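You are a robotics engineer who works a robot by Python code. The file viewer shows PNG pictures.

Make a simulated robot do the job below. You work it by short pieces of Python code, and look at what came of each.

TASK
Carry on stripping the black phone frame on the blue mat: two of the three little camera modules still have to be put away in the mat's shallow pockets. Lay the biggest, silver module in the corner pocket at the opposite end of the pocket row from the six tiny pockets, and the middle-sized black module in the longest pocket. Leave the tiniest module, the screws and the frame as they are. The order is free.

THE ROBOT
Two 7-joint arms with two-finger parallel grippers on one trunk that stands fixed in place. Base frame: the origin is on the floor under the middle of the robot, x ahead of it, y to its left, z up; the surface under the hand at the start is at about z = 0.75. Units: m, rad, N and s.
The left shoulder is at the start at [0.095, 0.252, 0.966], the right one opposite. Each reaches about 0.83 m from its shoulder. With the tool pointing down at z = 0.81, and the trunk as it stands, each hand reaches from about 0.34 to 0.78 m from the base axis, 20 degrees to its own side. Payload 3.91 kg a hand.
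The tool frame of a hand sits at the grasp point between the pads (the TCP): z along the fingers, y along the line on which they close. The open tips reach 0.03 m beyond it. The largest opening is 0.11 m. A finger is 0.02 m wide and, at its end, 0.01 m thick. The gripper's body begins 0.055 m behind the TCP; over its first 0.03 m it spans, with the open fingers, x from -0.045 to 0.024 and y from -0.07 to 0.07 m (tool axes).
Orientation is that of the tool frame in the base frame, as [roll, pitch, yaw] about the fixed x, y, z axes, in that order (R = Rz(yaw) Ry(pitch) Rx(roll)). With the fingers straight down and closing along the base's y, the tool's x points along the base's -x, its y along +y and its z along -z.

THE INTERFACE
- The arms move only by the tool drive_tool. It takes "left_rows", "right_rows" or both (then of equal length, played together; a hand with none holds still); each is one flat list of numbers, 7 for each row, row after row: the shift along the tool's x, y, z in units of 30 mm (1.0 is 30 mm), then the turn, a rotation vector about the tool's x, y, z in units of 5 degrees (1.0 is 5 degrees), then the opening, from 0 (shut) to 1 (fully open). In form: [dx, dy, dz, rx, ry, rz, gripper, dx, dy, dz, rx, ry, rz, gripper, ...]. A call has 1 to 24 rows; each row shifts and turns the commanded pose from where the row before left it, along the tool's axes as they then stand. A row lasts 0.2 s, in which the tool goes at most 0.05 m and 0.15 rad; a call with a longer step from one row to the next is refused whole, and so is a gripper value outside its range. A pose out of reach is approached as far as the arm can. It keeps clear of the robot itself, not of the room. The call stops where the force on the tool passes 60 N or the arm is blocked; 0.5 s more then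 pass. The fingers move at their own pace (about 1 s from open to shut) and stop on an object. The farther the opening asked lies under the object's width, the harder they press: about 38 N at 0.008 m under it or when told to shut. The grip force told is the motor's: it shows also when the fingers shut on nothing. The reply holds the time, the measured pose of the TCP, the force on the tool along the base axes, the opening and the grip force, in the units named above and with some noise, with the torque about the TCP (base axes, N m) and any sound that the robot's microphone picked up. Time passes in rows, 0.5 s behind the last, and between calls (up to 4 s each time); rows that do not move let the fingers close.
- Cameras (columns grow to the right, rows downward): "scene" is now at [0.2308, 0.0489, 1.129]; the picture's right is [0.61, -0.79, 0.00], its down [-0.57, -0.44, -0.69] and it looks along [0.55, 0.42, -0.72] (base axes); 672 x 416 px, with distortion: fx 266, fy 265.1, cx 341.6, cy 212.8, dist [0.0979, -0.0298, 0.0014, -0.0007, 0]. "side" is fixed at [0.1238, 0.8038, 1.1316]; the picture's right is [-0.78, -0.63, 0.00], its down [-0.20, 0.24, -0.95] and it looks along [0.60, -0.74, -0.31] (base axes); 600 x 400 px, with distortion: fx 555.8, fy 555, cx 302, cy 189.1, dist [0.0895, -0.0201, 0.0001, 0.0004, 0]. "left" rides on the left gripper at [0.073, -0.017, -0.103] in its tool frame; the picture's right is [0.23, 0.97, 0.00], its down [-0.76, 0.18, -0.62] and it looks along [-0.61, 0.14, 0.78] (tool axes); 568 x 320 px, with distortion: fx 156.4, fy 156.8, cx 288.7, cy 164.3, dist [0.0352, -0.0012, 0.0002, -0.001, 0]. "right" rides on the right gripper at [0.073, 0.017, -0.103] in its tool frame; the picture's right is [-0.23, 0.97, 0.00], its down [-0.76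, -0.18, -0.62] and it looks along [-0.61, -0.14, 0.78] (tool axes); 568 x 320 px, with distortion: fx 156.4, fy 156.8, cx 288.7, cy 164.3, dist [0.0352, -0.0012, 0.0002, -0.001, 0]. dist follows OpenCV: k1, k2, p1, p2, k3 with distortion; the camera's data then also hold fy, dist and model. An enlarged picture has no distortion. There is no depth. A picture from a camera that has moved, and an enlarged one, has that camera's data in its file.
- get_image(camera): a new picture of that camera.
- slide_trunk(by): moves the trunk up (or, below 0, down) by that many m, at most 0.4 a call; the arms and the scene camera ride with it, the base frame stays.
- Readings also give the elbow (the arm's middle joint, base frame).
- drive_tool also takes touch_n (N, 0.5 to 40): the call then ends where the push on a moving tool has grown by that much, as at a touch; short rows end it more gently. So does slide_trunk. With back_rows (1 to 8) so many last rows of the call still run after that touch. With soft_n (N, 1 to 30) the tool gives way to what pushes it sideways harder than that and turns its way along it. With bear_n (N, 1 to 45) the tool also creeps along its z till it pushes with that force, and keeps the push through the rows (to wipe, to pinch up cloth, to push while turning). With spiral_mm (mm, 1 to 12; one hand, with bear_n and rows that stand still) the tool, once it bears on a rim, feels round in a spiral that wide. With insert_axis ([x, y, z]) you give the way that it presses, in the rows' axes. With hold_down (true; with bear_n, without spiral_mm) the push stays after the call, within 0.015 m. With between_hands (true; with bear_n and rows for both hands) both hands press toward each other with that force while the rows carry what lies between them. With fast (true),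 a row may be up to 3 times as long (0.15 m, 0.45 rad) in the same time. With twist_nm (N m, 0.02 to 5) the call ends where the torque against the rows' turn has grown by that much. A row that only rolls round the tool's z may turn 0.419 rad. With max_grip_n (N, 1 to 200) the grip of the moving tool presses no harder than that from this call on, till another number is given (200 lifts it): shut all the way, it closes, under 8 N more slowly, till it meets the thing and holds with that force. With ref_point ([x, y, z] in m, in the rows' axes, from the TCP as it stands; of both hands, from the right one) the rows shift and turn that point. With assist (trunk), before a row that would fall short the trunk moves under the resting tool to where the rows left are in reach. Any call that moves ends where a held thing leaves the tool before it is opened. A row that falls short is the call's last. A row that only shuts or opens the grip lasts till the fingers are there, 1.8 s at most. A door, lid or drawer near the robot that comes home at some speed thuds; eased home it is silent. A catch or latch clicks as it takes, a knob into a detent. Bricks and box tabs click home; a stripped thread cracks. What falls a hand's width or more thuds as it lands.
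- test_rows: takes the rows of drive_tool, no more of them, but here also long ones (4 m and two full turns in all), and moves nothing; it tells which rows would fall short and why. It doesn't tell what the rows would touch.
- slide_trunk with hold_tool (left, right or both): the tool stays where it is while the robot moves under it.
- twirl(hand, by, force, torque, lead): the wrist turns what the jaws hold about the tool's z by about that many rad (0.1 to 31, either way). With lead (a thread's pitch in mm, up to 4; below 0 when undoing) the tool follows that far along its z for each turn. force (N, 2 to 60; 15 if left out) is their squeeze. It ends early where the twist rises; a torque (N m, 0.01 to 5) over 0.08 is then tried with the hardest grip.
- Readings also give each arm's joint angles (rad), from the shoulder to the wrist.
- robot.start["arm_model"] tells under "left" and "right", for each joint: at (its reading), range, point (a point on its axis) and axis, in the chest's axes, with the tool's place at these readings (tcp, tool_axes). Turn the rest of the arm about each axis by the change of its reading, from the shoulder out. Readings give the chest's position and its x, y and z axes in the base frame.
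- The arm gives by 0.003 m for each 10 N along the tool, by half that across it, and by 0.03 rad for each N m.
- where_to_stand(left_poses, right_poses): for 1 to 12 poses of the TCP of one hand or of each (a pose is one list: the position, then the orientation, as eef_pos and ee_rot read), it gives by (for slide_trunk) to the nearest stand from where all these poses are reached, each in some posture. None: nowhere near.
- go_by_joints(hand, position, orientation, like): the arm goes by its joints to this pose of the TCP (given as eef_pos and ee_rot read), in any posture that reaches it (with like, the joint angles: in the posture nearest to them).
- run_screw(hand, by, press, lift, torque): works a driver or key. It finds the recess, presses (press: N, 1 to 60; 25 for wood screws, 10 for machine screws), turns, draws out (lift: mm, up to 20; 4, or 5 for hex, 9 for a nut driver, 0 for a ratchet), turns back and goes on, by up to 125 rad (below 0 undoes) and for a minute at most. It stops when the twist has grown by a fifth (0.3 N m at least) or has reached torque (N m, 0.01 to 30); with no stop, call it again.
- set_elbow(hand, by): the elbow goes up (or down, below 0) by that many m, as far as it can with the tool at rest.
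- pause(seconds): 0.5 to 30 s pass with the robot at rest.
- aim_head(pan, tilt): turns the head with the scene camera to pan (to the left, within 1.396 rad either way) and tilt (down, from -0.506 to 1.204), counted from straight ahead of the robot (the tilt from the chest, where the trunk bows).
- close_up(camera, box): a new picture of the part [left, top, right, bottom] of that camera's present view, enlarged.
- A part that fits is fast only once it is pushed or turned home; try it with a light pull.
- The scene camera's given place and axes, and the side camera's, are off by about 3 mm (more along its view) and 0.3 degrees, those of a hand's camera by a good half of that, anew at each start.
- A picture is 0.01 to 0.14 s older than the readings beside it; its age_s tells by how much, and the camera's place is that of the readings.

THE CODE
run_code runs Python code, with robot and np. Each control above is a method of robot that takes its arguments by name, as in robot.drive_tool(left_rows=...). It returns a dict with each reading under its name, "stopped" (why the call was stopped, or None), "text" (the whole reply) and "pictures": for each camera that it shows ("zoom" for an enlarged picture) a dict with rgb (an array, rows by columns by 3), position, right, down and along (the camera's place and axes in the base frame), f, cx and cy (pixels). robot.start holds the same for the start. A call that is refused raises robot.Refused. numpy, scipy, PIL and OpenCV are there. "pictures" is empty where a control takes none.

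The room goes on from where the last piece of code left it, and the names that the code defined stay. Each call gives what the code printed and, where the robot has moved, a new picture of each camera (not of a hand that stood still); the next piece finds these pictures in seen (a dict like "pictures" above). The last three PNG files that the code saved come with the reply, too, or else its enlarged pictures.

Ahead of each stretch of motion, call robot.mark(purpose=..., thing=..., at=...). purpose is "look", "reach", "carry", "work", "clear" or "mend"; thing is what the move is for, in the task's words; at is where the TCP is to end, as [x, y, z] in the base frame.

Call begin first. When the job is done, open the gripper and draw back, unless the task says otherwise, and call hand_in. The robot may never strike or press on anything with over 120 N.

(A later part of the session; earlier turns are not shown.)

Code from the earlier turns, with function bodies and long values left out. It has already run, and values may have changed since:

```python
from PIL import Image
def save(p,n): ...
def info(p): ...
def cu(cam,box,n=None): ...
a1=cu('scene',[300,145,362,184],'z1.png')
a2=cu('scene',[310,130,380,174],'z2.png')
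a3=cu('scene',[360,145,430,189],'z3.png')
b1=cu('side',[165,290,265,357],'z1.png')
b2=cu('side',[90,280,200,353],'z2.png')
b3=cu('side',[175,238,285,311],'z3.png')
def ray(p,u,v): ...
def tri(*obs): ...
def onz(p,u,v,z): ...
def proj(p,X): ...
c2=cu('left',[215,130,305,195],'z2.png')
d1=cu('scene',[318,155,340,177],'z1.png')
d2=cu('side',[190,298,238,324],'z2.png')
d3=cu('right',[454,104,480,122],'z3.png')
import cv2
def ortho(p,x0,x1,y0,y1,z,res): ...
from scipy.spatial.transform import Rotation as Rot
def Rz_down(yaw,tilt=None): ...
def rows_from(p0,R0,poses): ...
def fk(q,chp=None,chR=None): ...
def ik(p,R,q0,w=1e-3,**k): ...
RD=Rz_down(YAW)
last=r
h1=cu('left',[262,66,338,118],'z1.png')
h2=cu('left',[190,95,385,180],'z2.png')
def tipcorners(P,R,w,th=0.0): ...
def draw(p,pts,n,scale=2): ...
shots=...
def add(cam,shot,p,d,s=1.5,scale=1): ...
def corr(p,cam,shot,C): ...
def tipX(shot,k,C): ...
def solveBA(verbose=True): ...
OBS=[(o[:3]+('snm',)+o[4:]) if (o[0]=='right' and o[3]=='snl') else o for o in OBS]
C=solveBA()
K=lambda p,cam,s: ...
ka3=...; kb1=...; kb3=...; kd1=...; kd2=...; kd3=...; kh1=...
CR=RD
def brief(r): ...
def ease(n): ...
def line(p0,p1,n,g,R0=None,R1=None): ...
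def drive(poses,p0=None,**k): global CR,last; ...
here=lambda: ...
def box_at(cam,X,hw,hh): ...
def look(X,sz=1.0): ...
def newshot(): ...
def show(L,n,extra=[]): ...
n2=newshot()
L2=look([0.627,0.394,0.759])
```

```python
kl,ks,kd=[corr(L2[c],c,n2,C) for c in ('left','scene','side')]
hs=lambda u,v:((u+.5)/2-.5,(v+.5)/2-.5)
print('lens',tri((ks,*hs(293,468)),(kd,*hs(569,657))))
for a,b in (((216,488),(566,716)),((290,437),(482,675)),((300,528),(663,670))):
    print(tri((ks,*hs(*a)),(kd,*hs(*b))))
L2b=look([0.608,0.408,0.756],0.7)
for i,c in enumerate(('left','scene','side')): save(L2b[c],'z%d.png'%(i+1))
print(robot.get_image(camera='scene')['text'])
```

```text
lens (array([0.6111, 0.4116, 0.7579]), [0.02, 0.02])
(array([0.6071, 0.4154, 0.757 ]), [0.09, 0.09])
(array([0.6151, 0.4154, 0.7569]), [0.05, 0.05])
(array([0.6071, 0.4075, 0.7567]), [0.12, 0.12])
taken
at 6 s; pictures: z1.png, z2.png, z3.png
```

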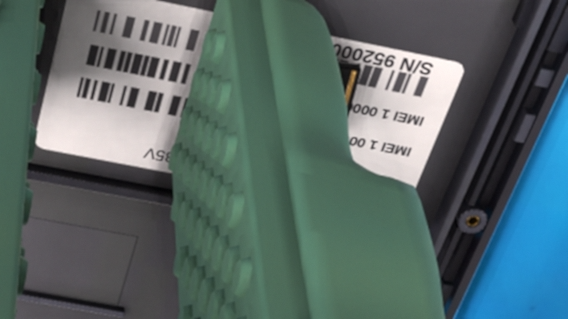

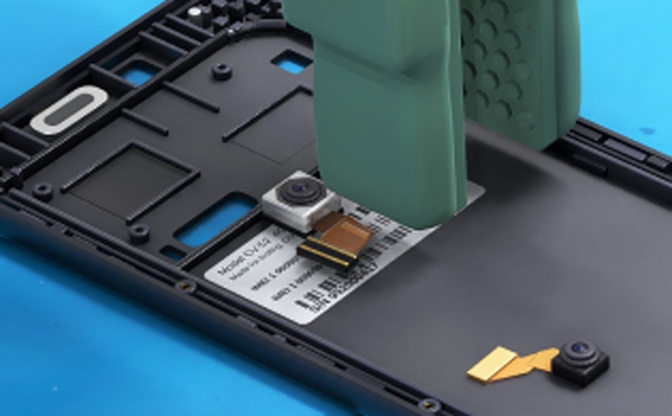

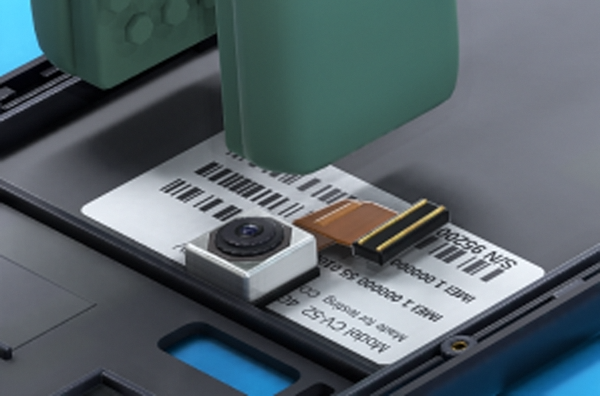

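```python
add('left',n2,L2['left'],{(1,-1):(443,211),(1,1):(693,267),'spotF':(97,66),'snl':(1040,598),'labFR':(484,268),'labNR':(1028,378)},2,2)
add('scene',n2,L2['scene'],{(1,-1):(773,398),(1,1):(624,503),'sfm':(1111,473),'snl':(62,667),'spotF':(986,357),'cab':(1212,232),'black':(852,791),'silver2':(293,468),'labFR':(664,476),'labNR':(302,745)},2,2)
add('side',n2,L2['side'],{(-1,-1):(370,460),(-1,1):(537,545),'sfl':(198,485),'cab':(212,203),'silver2':(569,657),'labNR':(982,716)},2.5,2)
C=solveBA()
print(tipX(n2,(1,1),C),tipX(n2,(-1,-1),C))
ks,kd,kl=[corr(L2b[c],c,n2,C) for c in ('scene','side','left')]
Image.fromarray(ortho(ks,0.59,0.63,0.39,0.435,0.753,0.00006)).save('z1.png')
Image.fromarray(ortho(kd,0.59,0.63,0.39,0.435,0.753,0.00006)).save('z2.png')
Image.fromarray(ortho(corr(h2,'left',1,C),0.58,0.655,0.38,0.46,0.754,0.0001)).save('z3.png')
```

```text
cost 56.23767715857252 134
scene [ 0.0032 -0.0003  0.0042  0.0008  0.0043 -0.0001]
side [-0.0005 -0.0017  0.0006  0.0024  0.0012  0.0011]
left [ 0.0012 -0.0003  0.0017 -0.0013 -0.0008  0.0006]
right [ 0.0019  0.0005 -0.0021  0.0001  0.0014 -0.0003]
fin [-0.0006  0.0008  0.    ]
hand {0: array([-0.0001, -0.    , -0.    , -0.0001, -0.0003, -0.0003]), 1: array([ 0.0001, -0.0002,  0.0002, -0.0001,  0.0003,  0.0001]), 2: array([-0.0001,  0.0002, -0.0002,  0.    ,  0.0001, -0.0002])}
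black [0.6074 0.3565 0.757 ] [0.31 0.3  0.58]
cab [0.6826 0.3815 0.7523] [0.4  0.33 0.61]
cab2 [0.7723 0.3696 0.7504] [0.76 0.51 0.78]
labFR [0.6326 0.3942 0.7528] [0.37 0.43 0.72]
labNR [0.5922 0.3937 0.7529] [0.32 0.32 0.59]
ridgeL [0.6932 0.4871 0.7517] [0.45 0.4  0.66]
ridgeR [0.6943 0.1892 0.7516] [0.98 0.6  1.  ]
sfl [0.6487 0.4102 0.7561] [0.33 0.3  0.59]
sfm [0.649  0.3656 0.7562] [0.34 0.31 0.61]
silver [0.6271 0.3915 0.758 ] [0.31 0.3  0.59]
silver2 [0.6114 0.4109 0.7581] [0.41 0.35 0.62]
snl [0.5855 0.41   0.7561] [0.29 0.3  0.58]
snm [0.5858 0.3654 0.7561] [0.31 0.31 0.59]
spotA [0.5744 0.3506 0.7515] [0.33 0.32 0.61]
spotB [0.5598 0.3961 0.7513] [0.33 0.33 0.6 ]
spotF [0.6605 0.3863 0.7513] [0.35 0.35 0.66]
vib [0.59   0.3208 0.7559] [0.46 0.39 0.66]
white [0.6781 0.4283 0.7515] [0.4  0.36 0.63]
[0.6199 0.3867 0.7605] [0.6365 0.4056 0.7605]
at 6 s; pictures: z1.png, z2.png, z3.png
```

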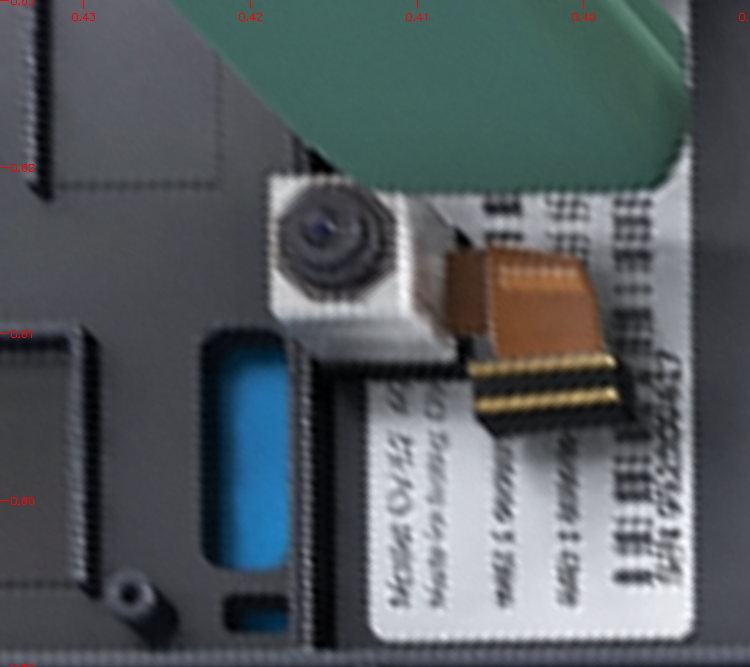

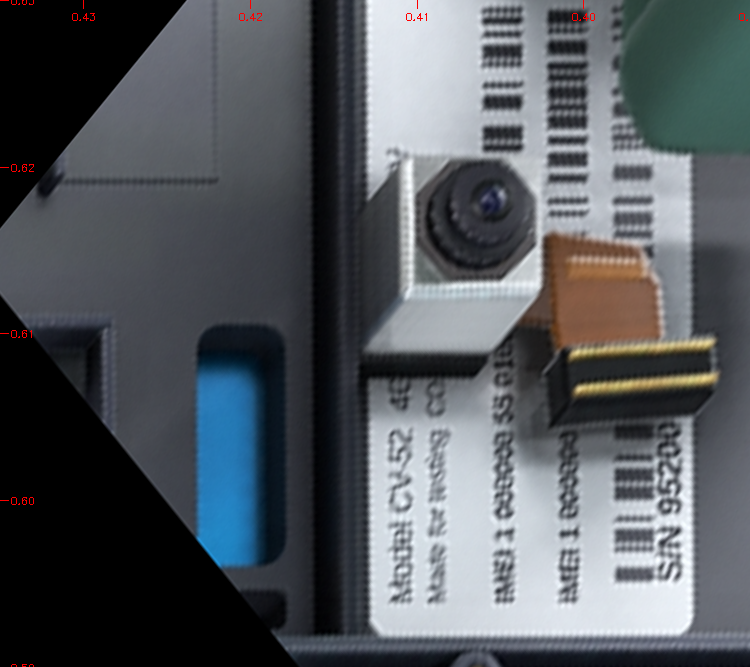

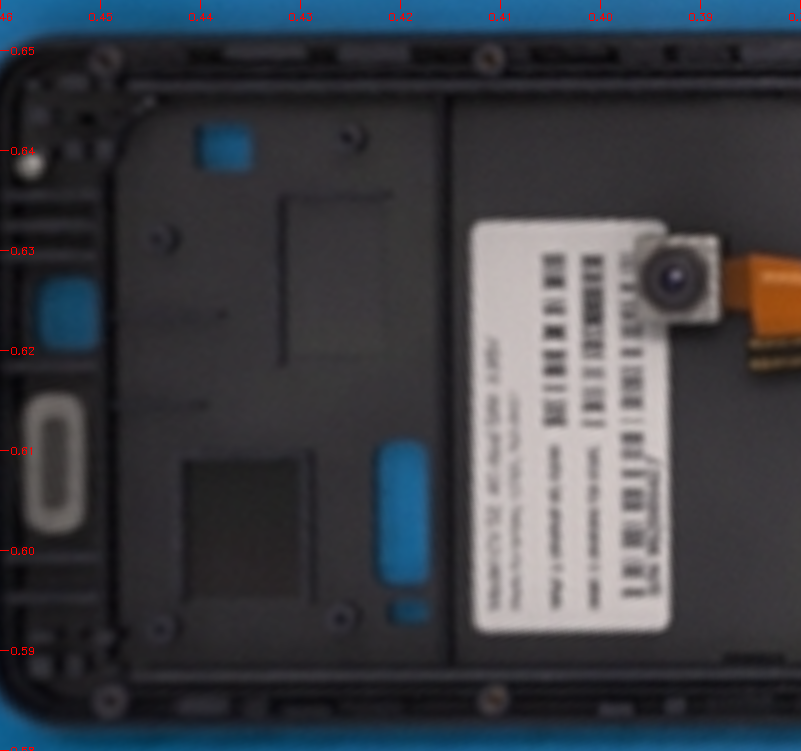

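```python
robot.mark(purpose='mend',thing='biggest, silver camera module',at=[0.6116,0.4165,0.785])
p0=here();p1=np.array([0.6116,0.4165,0.7905])
ps=[(p+np.array([0,0,0.003*np.sin(np.pi*(i+1)/5)]),R,g) for i,(p,R,g) in enumerate(line(p0,p1,5,0.135))]
r=drive(ps)
n3=newshot();L3=look([0.6114,0.412,0.758],0.85);show(L3,n3,[C['X']['silver2']])
```

```text
t 6.9 stopped None pos [0.6105, 0.4175, 0.79] rot [3.138, 0.002, -1.569] F [0.7, 0.1, 0.0] w 0.0151 gf 0.0
["left joints allow a turn about the tool's z of: [4.887, -1.047]"]
at 7 s; pictures: scene, left, side, z1.png, z2.png, z3.png
```

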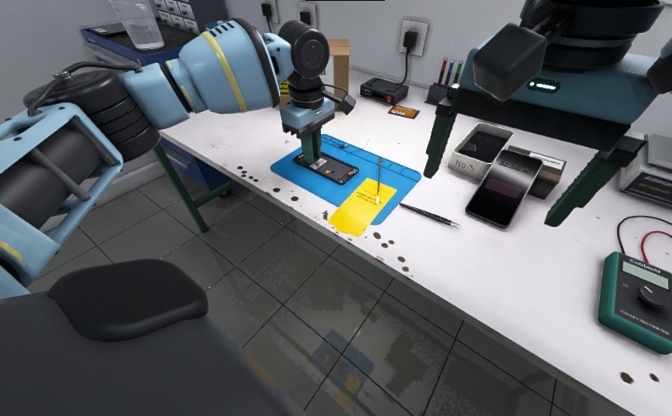

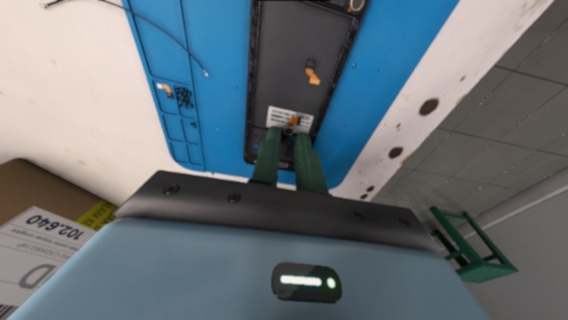

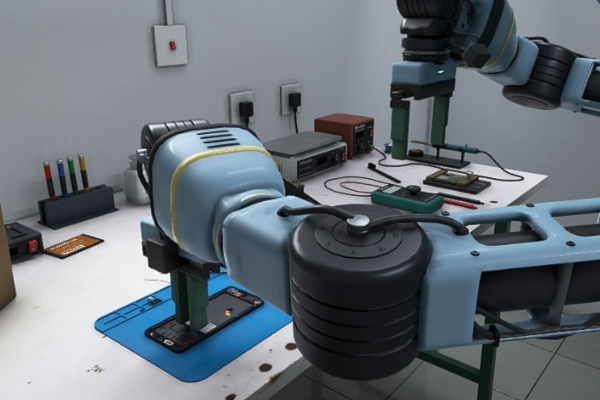

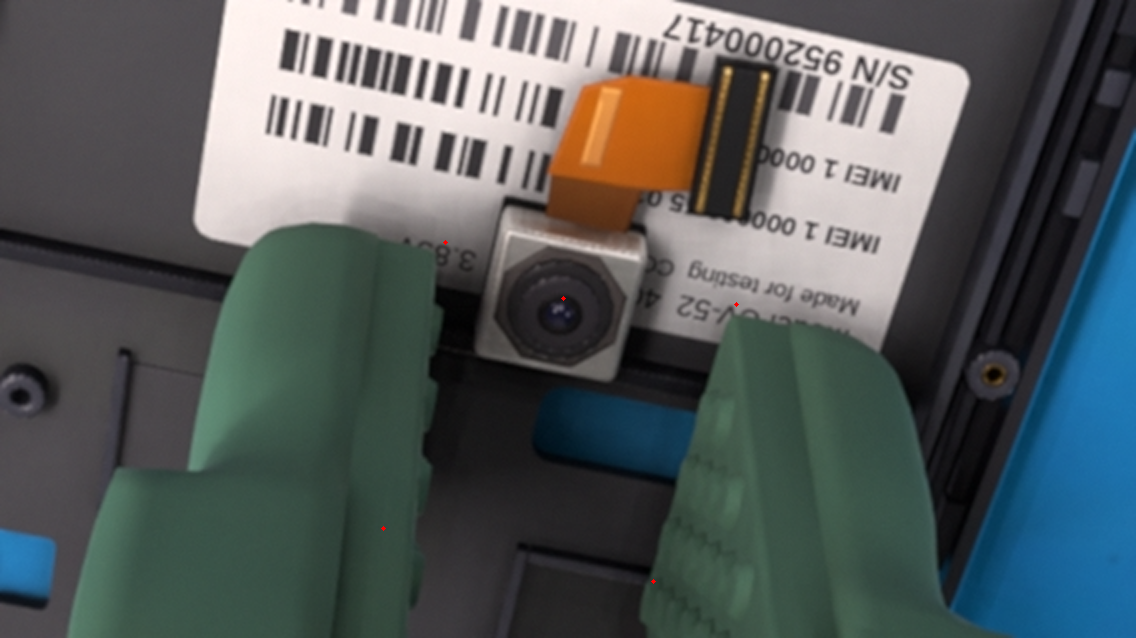

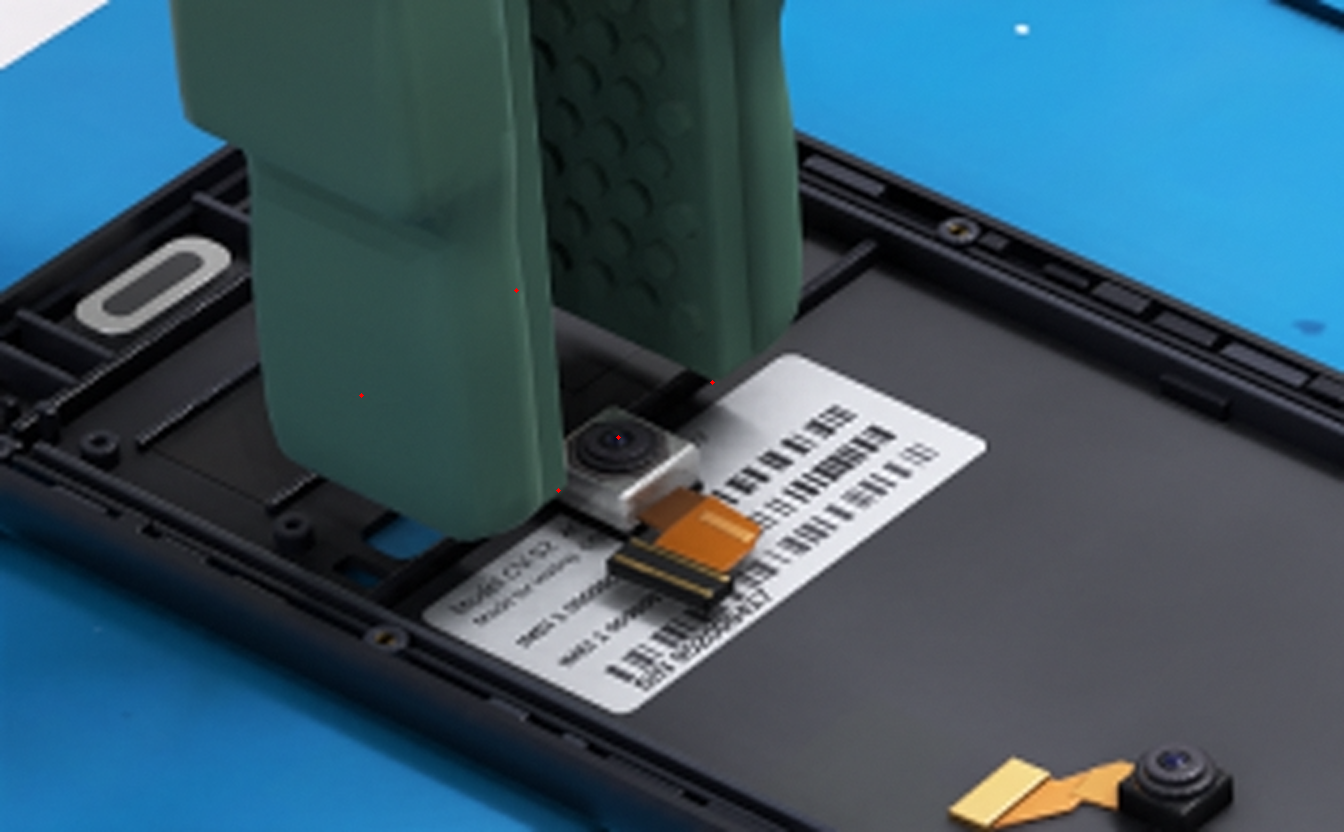

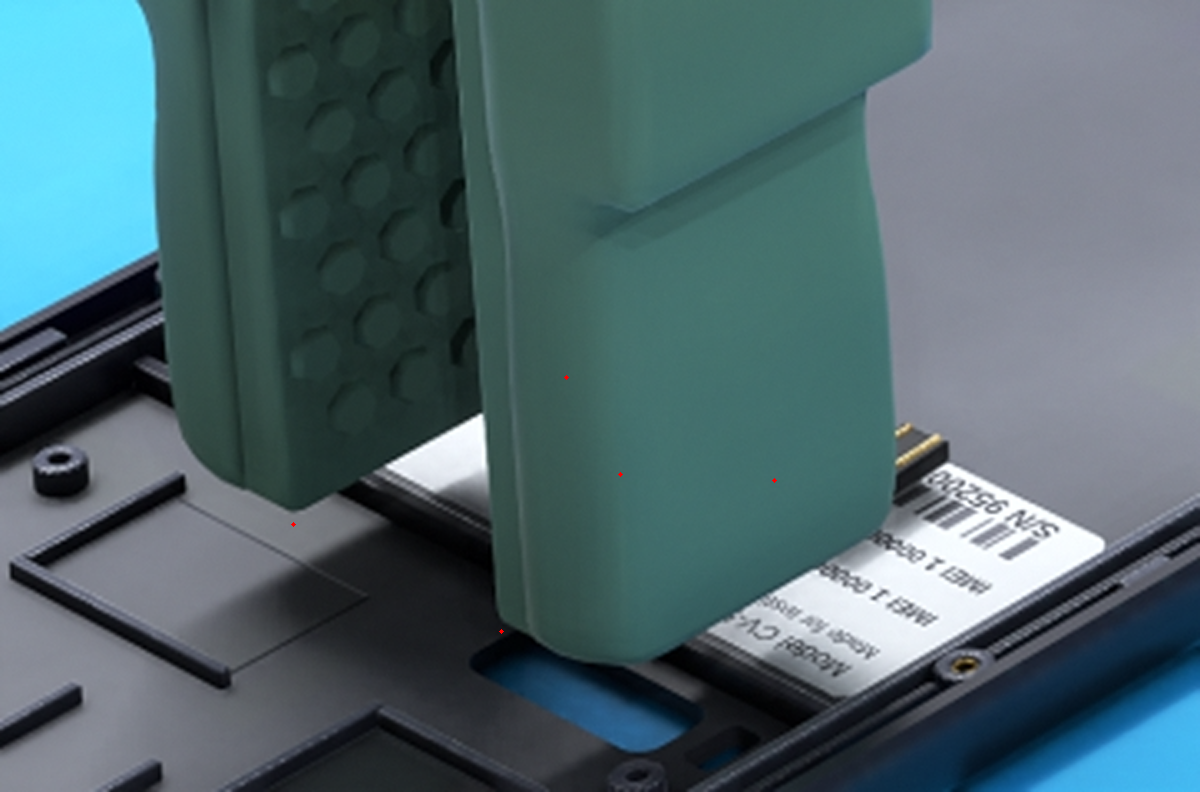

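```python
import inspect
add('left',n3,L3['left'],{(1,-1):(436,250),(1,1):(733,318),'snl':(993,374),'silver2':(560,314),'labNR':(972,66)},2,2)
add('scene',n3,L3['scene'],{(1,-1):(716,380),(1,1):(565,487),'sfl':(958,231),'snl':(385,638),'spotF':(1309,326),'white':(1021,29),'black':(1176,760),'silver2':(616,437),'labFR':(990,445),'labNR':(624,715)},2,2)
add('side',n3,L3['side'],{(-1,-1):(295,511),(-1,1):(500,614),'snl':(963,664),'labNR':(1108,543)},2.5,2)
C=solveBA()
ctr=lambda n:np.mean([tipX(n,(a,b),C) for a in (1,-1) for b in (1,-1)],0)
print('tip centre',ctr(n3),'module',C['X']['silver2'])
```

```text
cost 79.436035055207 172
scene [ 0.003  -0.0005  0.004   0.0003  0.0045 -0.0002]
side [-0.0005 -0.0012 -0.0001  0.0031  0.0012  0.0002]
left [ 0.0014 -0.0006  0.0016 -0.002  -0.0011  0.0003]
right [ 0.002   0.0005 -0.002   0.0002  0.0014 -0.0006]
fin [-0.0006  0.0008  0.    ]
hand {0: array([-0.0001, -0.    , -0.    , -0.0001, -0.    , -0.0003]), 1: array([ 0.0001, -0.    ,  0.0001,  0.0004,  0.0004,  0.0001]), 2: array([-0.0002,  0.0004, -0.0003,  0.0002,  0.0003, -0.0003]), 3: array([ 0.0002, -0.0004,  0.0001, -0.0002, -0.0002,  0.0002])}
black [0.6073 0.3566 0.757 ] [0.27 0.26 0.56]
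cab [0.6825 0.3816 0.7521] [0.37 0.3  0.59]
cab2 [0.7722 0.3697 0.7503] [0.74 0.49 0.76]
labFR [0.6324 0.3941 0.7528] [0.33 0.37 0.64]
labNR [0.592  0.3938 0.7528] [0.24 0.24 0.54]
ridgeL [0.6932 0.4873 0.7515] [0.41 0.36 0.63]
ridgeR [0.6942 0.1892 0.7516] [0.96 0.58 0.99]
sfl [0.6486 0.4103 0.7559] [0.29 0.26 0.56]
sfm [0.6488 0.3657 0.7561] [0.31 0.27 0.59]
silver [0.627  0.3916 0.7579] [0.28 0.27 0.57]
silver2 [0.6114 0.4112 0.758 ] [0.26 0.27 0.56]
snl [0.5854 0.4101 0.756 ] [0.23 0.23 0.54]
snm [0.5857 0.3655 0.756 ] [0.28 0.27 0.57]
spotA [0.5743 0.3506 0.7514] [0.31 0.29 0.59]
spotB [0.5597 0.3961 0.7512] [0.31 0.29 0.58]
spotF [0.6603 0.3863 0.7512] [0.31 0.31 0.62]
vib [0.5899 0.3208 0.7559] [0.44 0.36 0.65]
white [0.678  0.4285 0.7513] [0.36 0.32 0.6 ]
outlier left 1 (1, -1) [-0.7509  2.4237]
outlier left 1 (1, 1) [-0.669   2.1436]
outlier left 3 (1, 1) [ 0.083  -2.1546]
tip centre [0.6106 0.4172 0.7601] module [0.6114 0.4112 0.758 ]
at 7 s; pictures: none, as the robot has not moved
```

```python
robot.mark(purpose='reach',thing='biggest, silver camera module',at=[0.6114,0.4168,0.7847])
p0=here();p1=p0+np.array([0.6114,0.4168,0.7547])-ctr(n3)
r=drive(line(p0,p1,5,0.135),touch_n=2.0)
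n4=newshot();L4=look([0.6114,0.412,0.756],0.85);show(L4,n4,[C['X']['silver2']])
```

```text
t 8.2 stopped None pos [0.6132, 0.416, 0.7856] rot [3.14, 0.003, -1.566] F [-0.2, -1.1, -0.1] w 0.0151 gf 0.0
["left joints allow a turn about the tool's z of: [4.887, -1.047]"]
at 8 s; pictures: scene, left, side, z1.png, z2.png, z3.png
```

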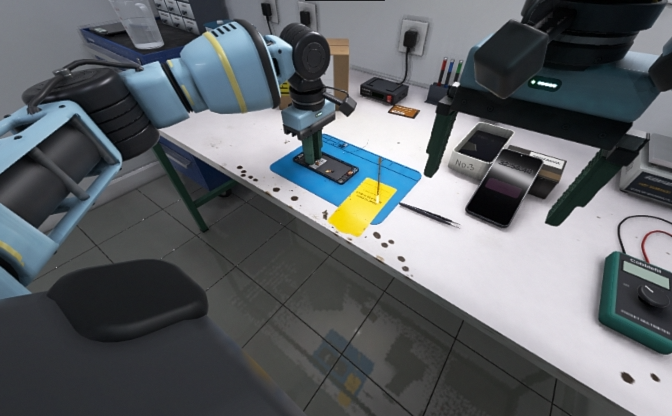

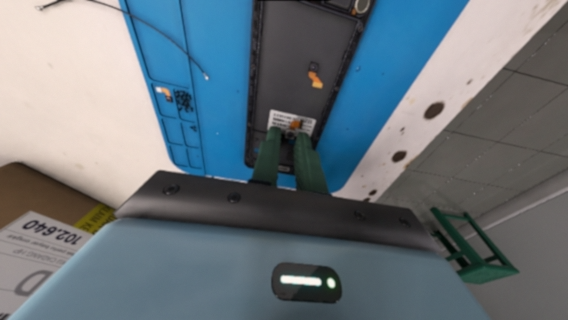

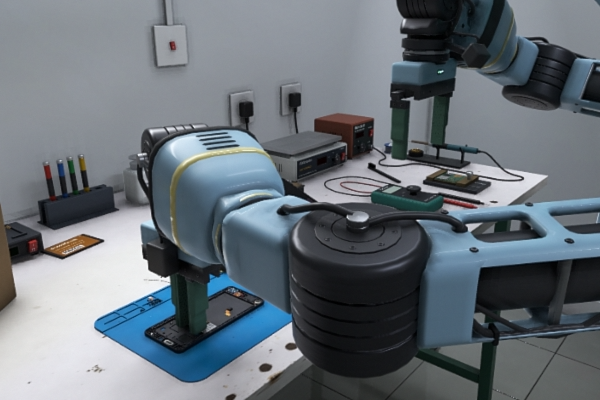

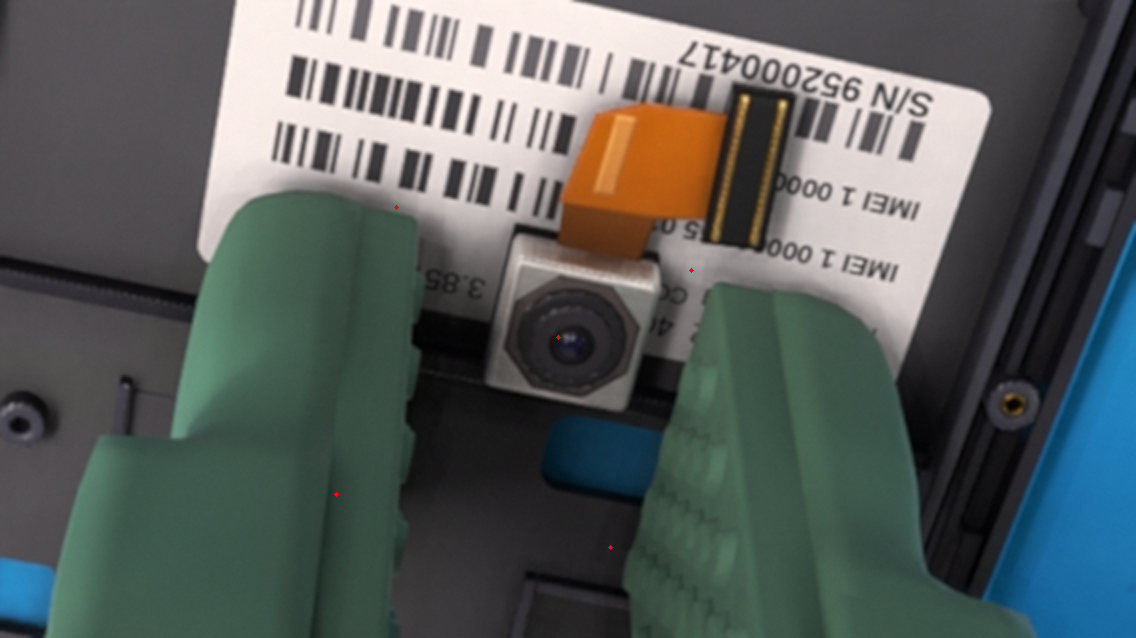

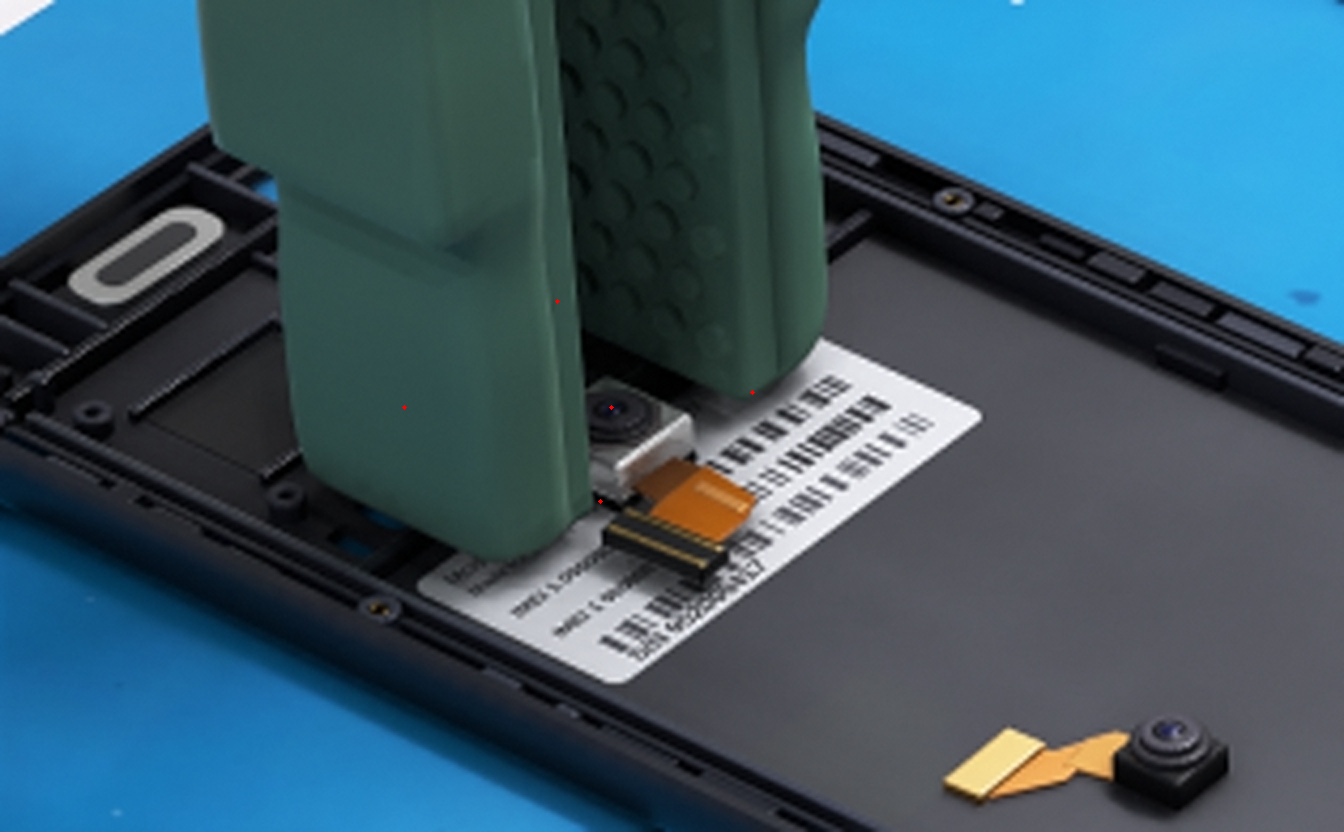

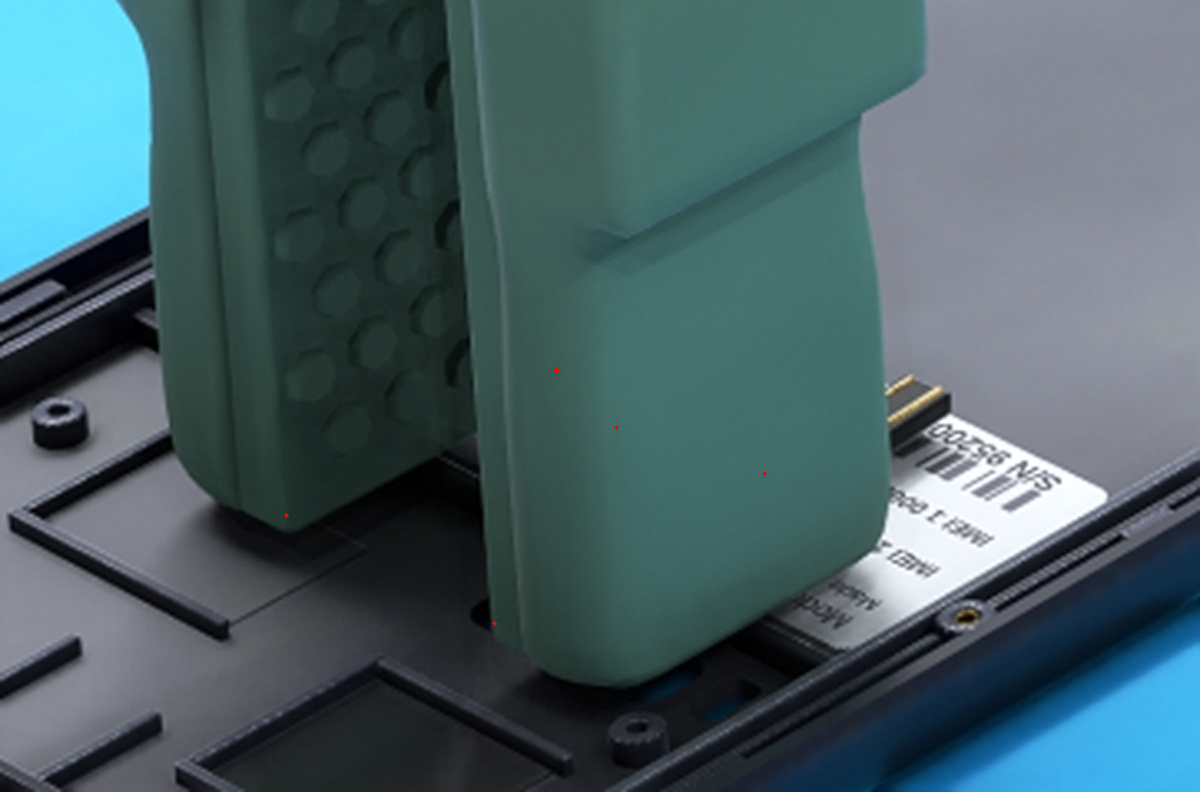

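```python
handpics={0:c2,1:h1,2:L2['left'],3:L3['left'],4:L4['left']}
Bm=lambda p:np.stack([p['right'],p['down'],p['along']],1)
raw={n:dict(shots[n]) for n in shots}
Rm=Rot.from_matrix([raw[n]['R'].inv().as_matrix()@Bm(handpics[n]) for n in handpics]).mean()
ts=np.array([(Rot.from_matrix(Bm(handpics[n]))*Rm.inv()).inv().apply(handpics[n]['position']-raw[n]['P']) for n in handpics]);print(ts);tm=ts.mean(0)
def campose(p):
    R=Rot.from_matrix(Bm(p))*Rm.inv();return p['position']-R.apply(tm),R
for n in handpics:
    shots[n]['P'],shots[n]['R']=campose(handpics[n]);print(n,shots[n]['P'],raw[n]['P'],shots[n]['R'].as_euler('xyz'))
add('left',n4,L4['left'],{(1,-1):(418,218),(1,1):(714,283),'snl':(1012,404),'silver2':(570,343),'labNR':(993,94)},2,2)
add('scene',n4,L4['scene'],{(1,-1):(742,399),(1,1):(592,508),'sfl':(953,200),'snl':(379,608),'spotF':(1304,296),'black':(1170,730),'silver2':(611,407),'labFR':(985,415),'labNR':(619,685)},2,2)
add('side',n4,L4['side'],{(-1,-1):(287,532),(-1,1):(494,637),'snl':(965,617),'labNR':(1111,495)},2.5,2)
C=solveBA()
print('tip centre',ctr(n4),'module',C['X']['silver2'])
```

```text
[[ 0.0734 -0.0167 -0.1037]
 [ 0.0727 -0.0167 -0.1031]
 [ 0.072  -0.0171 -0.1038]
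 [ 0.0718 -0.0174 -0.1039]
 [ 0.0714 -0.0158 -0.1031]]
0 [0.3551 0.4229 1.0253] [0.3562 0.4229 1.0251] [ 3.1411  0.001  -3.1412]
1 [0.6222 0.4016 0.8501] [0.6223 0.4021 0.8505] [ 3.1388 -0.0006 -1.5675]
2 [0.6288 0.3962 0.791 ] [0.6284 0.3959 0.7908] [ 3.1381  0.0028 -1.5675]
3 [0.6111 0.4179 0.7904] [0.6105 0.4175 0.79  ] [ 3.1378  0.001  -1.5689]
4 [0.6122 0.4169 0.7852] [0.6132 0.416  0.7856] [ 3.1381  0.003  -1.5668]
cost 62.38070808393252 208
scene [ 0.0029  0.0008  0.0032  0.0022  0.0047 -0.0002]
side [ 0.0007 -0.0017 -0.0014  0.0024  0.      0.0026]
left [ 0.0007 -0.0005  0.0017 -0.0013  0.001   0.0003]
right [ 0.0015  0.0005 -0.0023 -0.0002  0.0019 -0.0004]
fin [-0.0005  0.0008  0.    ]
hand {0: array([ 0.    , -0.    , -0.    , -0.0001, -0.0003, -0.0005]), 1: array([ 0.0001,  0.0001,  0.0005, -0.    ,  0.0005, -0.0002]), 2: array([-0.0004,  0.0004, -0.0004,  0.0003,  0.0005, -0.0003]), 3: array([-0.0002, -0.0003, -0.0001, -0.0001,  0.0001,  0.0001]), 4: array([ 0.0004, -0.0002,  0.    , -0.0001, -0.0004,  0.0002])}
black [0.6076 0.3568 0.7568] [0.26 0.24 0.55]
cab [0.6829 0.3819 0.7521] [0.35 0.28 0.58]
cab2 [0.7729 0.3699 0.7503] [0.73 0.48 0.75]
labFR [0.6326 0.3942 0.7529] [0.32 0.34 0.61]
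labNR [0.5921 0.394  0.7528] [0.2  0.2  0.52]
ridgeL [0.6935 0.4877 0.7517] [0.4  0.34 0.62]
ridgeR [0.6947 0.1891 0.7513] [0.95 0.56 0.98]
sfl [0.6489 0.4106 0.7559] [0.26 0.23 0.55]
sfm [0.6492 0.366  0.756 ] [0.29 0.26 0.58]
silver [0.6272 0.3918 0.7578] [0.27 0.25 0.56]
silver2 [0.6115 0.4113 0.758 ] [0.21 0.23 0.54]
snl [0.5855 0.4103 0.7559] [0.2  0.2  0.52]
snm [0.5859 0.3657 0.7558] [0.27 0.26 0.56]
spotA [0.5745 0.3508 0.7512] [0.3  0.27 0.59]
spotB [0.5598 0.3964 0.751 ] [0.29 0.28 0.57]
spotF [0.6606 0.3865 0.7513] [0.29 0.29 0.6 ]
vib [0.59   0.321  0.7556] [0.43 0.35 0.64]
white [0.6783 0.4288 0.7513] [0.34 0.3  0.59]
tip centre [0.6126 0.4168 0.7551] module [0.6115 0.4113 0.758 ]
at 8 s; pictures: none, as the robot has not moved
```

```python
p0=here();p1=p0+np.array([-0.0008,0,-0.0005])
r=drive([(p1,CR,0.135),(p1,CR,0.0),(p1,CR,0.0)],max_grip_n=7)
L5=look([0.6114,0.412,0.756],0.85)
def newshot2(L):
    n=newshot();shots[n]['P'],shots[n]['R']=campose(L['left']);return n
n5=newshot2(L5);show(L5,n5,[C['X']['silver2']]);print(ctr(n5))
```

```text
t 9.3 stopped None pos [0.6115, 0.4182, 0.786] rot [3.14, 0.003, -1.566] F [-0.6, -0.5, 0.7] w 0.008 gf 6.1
["left joints allow a turn about the tool's z of: [4.887, -1.047]"]
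[0.6119 0.4166 0.7547]
at 9 s; pictures: scene, left, side, z1.png, z2.png, z3.png
```

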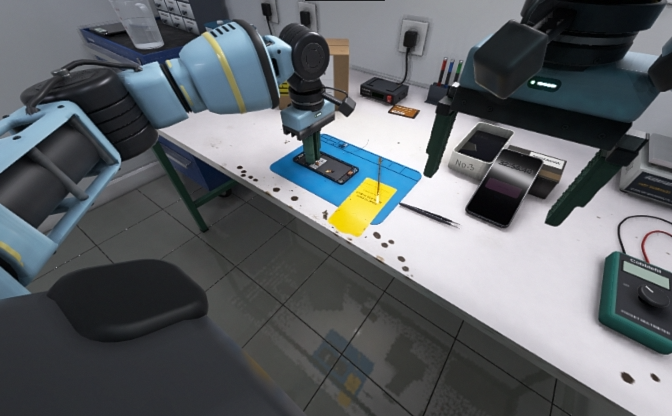

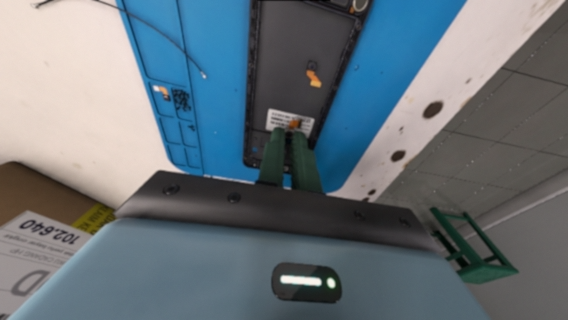

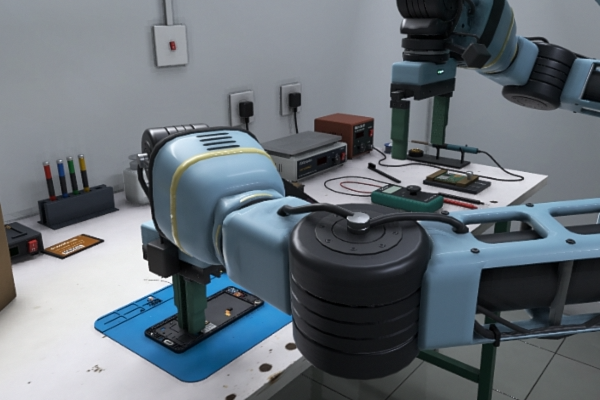

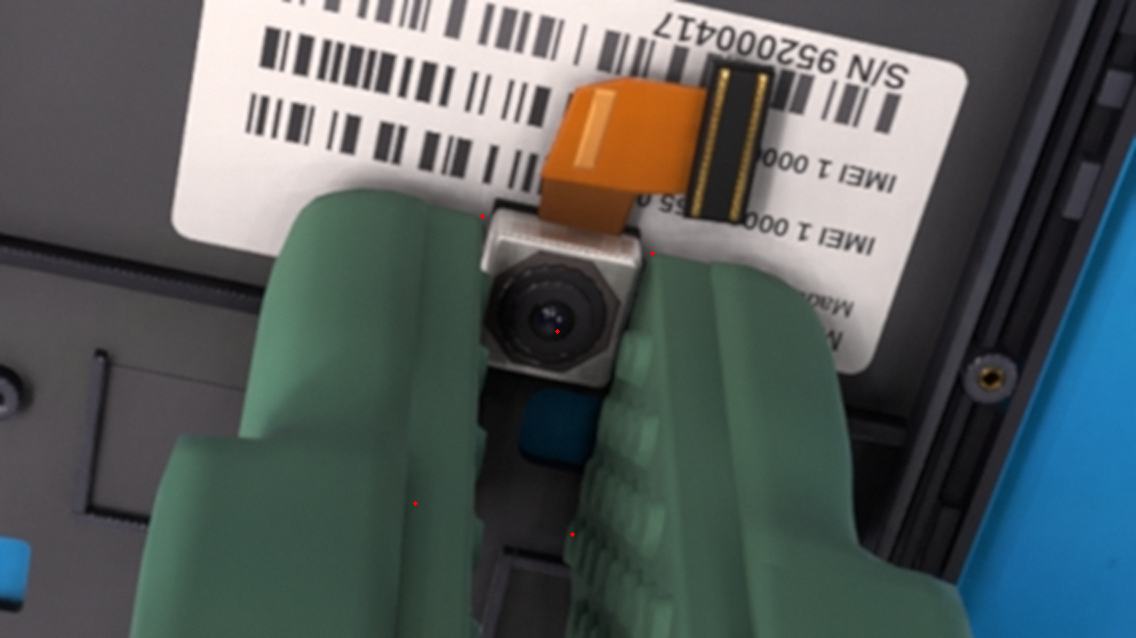

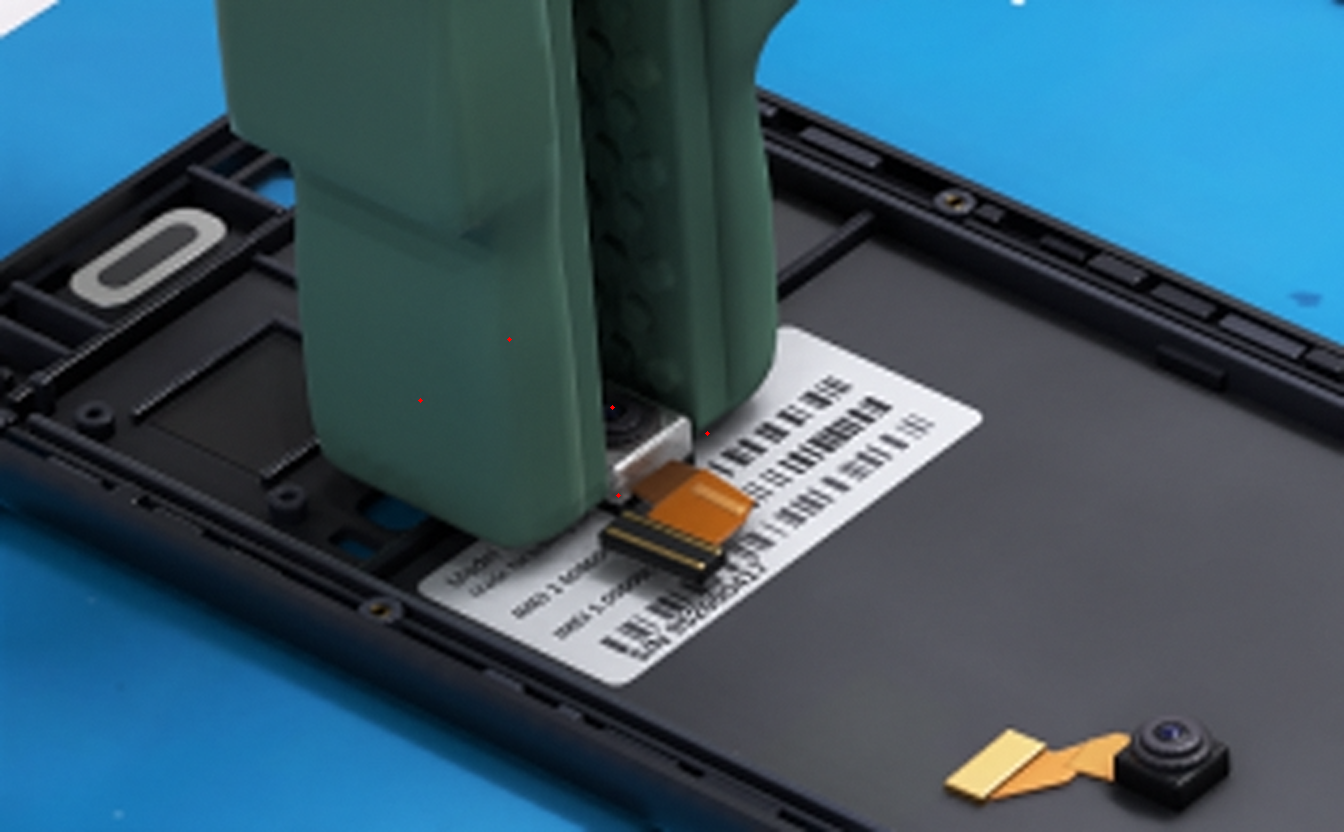

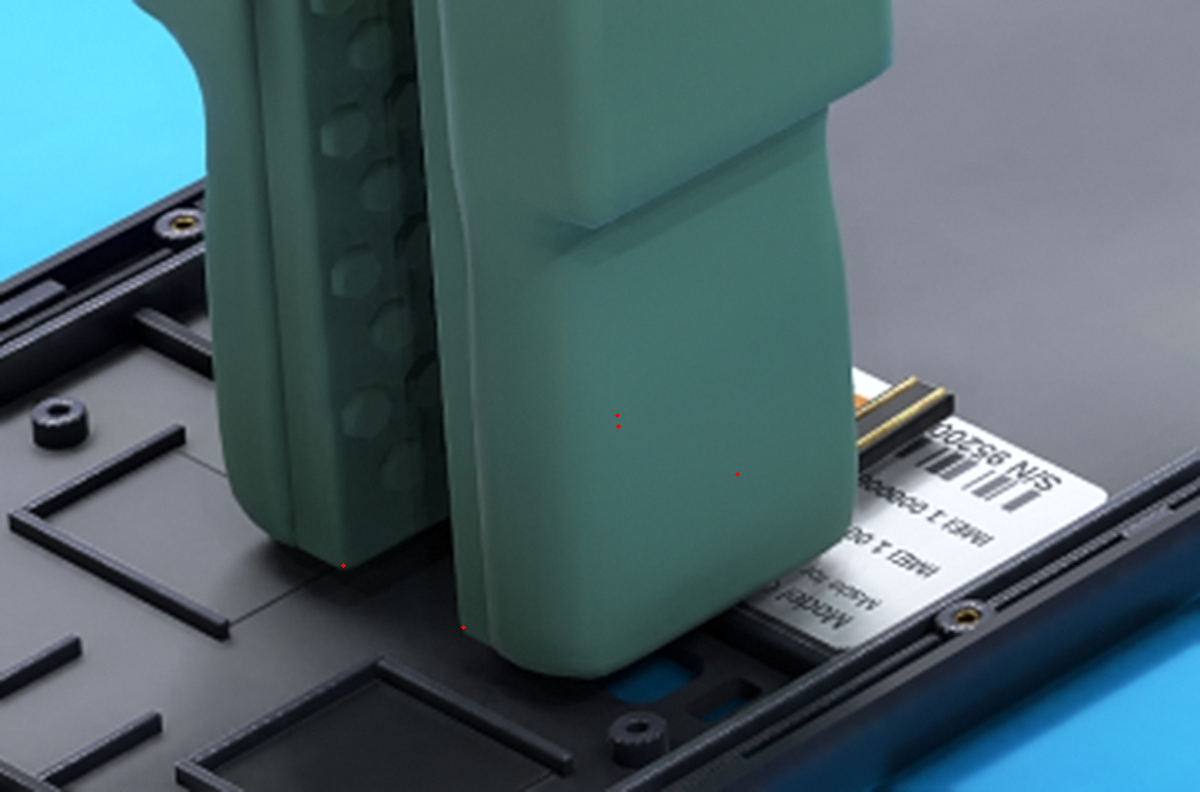

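```python
def arc(p0,p1,n,g,h0=0.045,h1=0.04,R0=None,R1=None):
    R0=CR if R0 is None else R0;R1=R0 if R1 is None else R1
    rv=(R0.inv()*R1).as_rotvec();p0=np.array(p0);p1=np.array(p1)
    a=p0+[0,0,h0];b=p1+[0,0,h1];out=[]
    for s in ease(n):
        p=(1-s)**3*p0+3*(1-s)**2*s*a+3*(1-s)*s*s*b+s**3*p1
        out.append((p,R0*Rot.from_rotvec(rv*(s*s*(3-2*s))),g))
    return out
TIP=np.array([0,0,0.03])
p0=np.array([0.6117,0.4167,0.7847]);p1=np.array([0.709,0.226,0.791])
ps=arc(p0,p1,14,0.0)
print(robot.test_rows(left_rows=rows_from(p0,CR,ps))['text'])
robot.mark(purpose='carry',thing='biggest, silver camera module',at=[0.709,0.226,0.783])
r=drive(ps,p0=p0)
L6=look([0.709,0.220,0.756],1.0);n6=newshot2(L6);show(L6,n6);print(ctr(n6))
```

```text
every row is in reach
t 12.4 stopped None pos [0.7084, 0.225, 0.7913] rot [3.138, 0.003, -1.566] F [0.3, 0.1, 0.1] w 0.008 gf 6.3
["left joints allow a turn about the tool's z of: [4.887, -0.873]"]
[0.7079 0.2253 0.7623]
at 12 s; pictures: scene, left, side, z1.png, z2.png, z3.png
```

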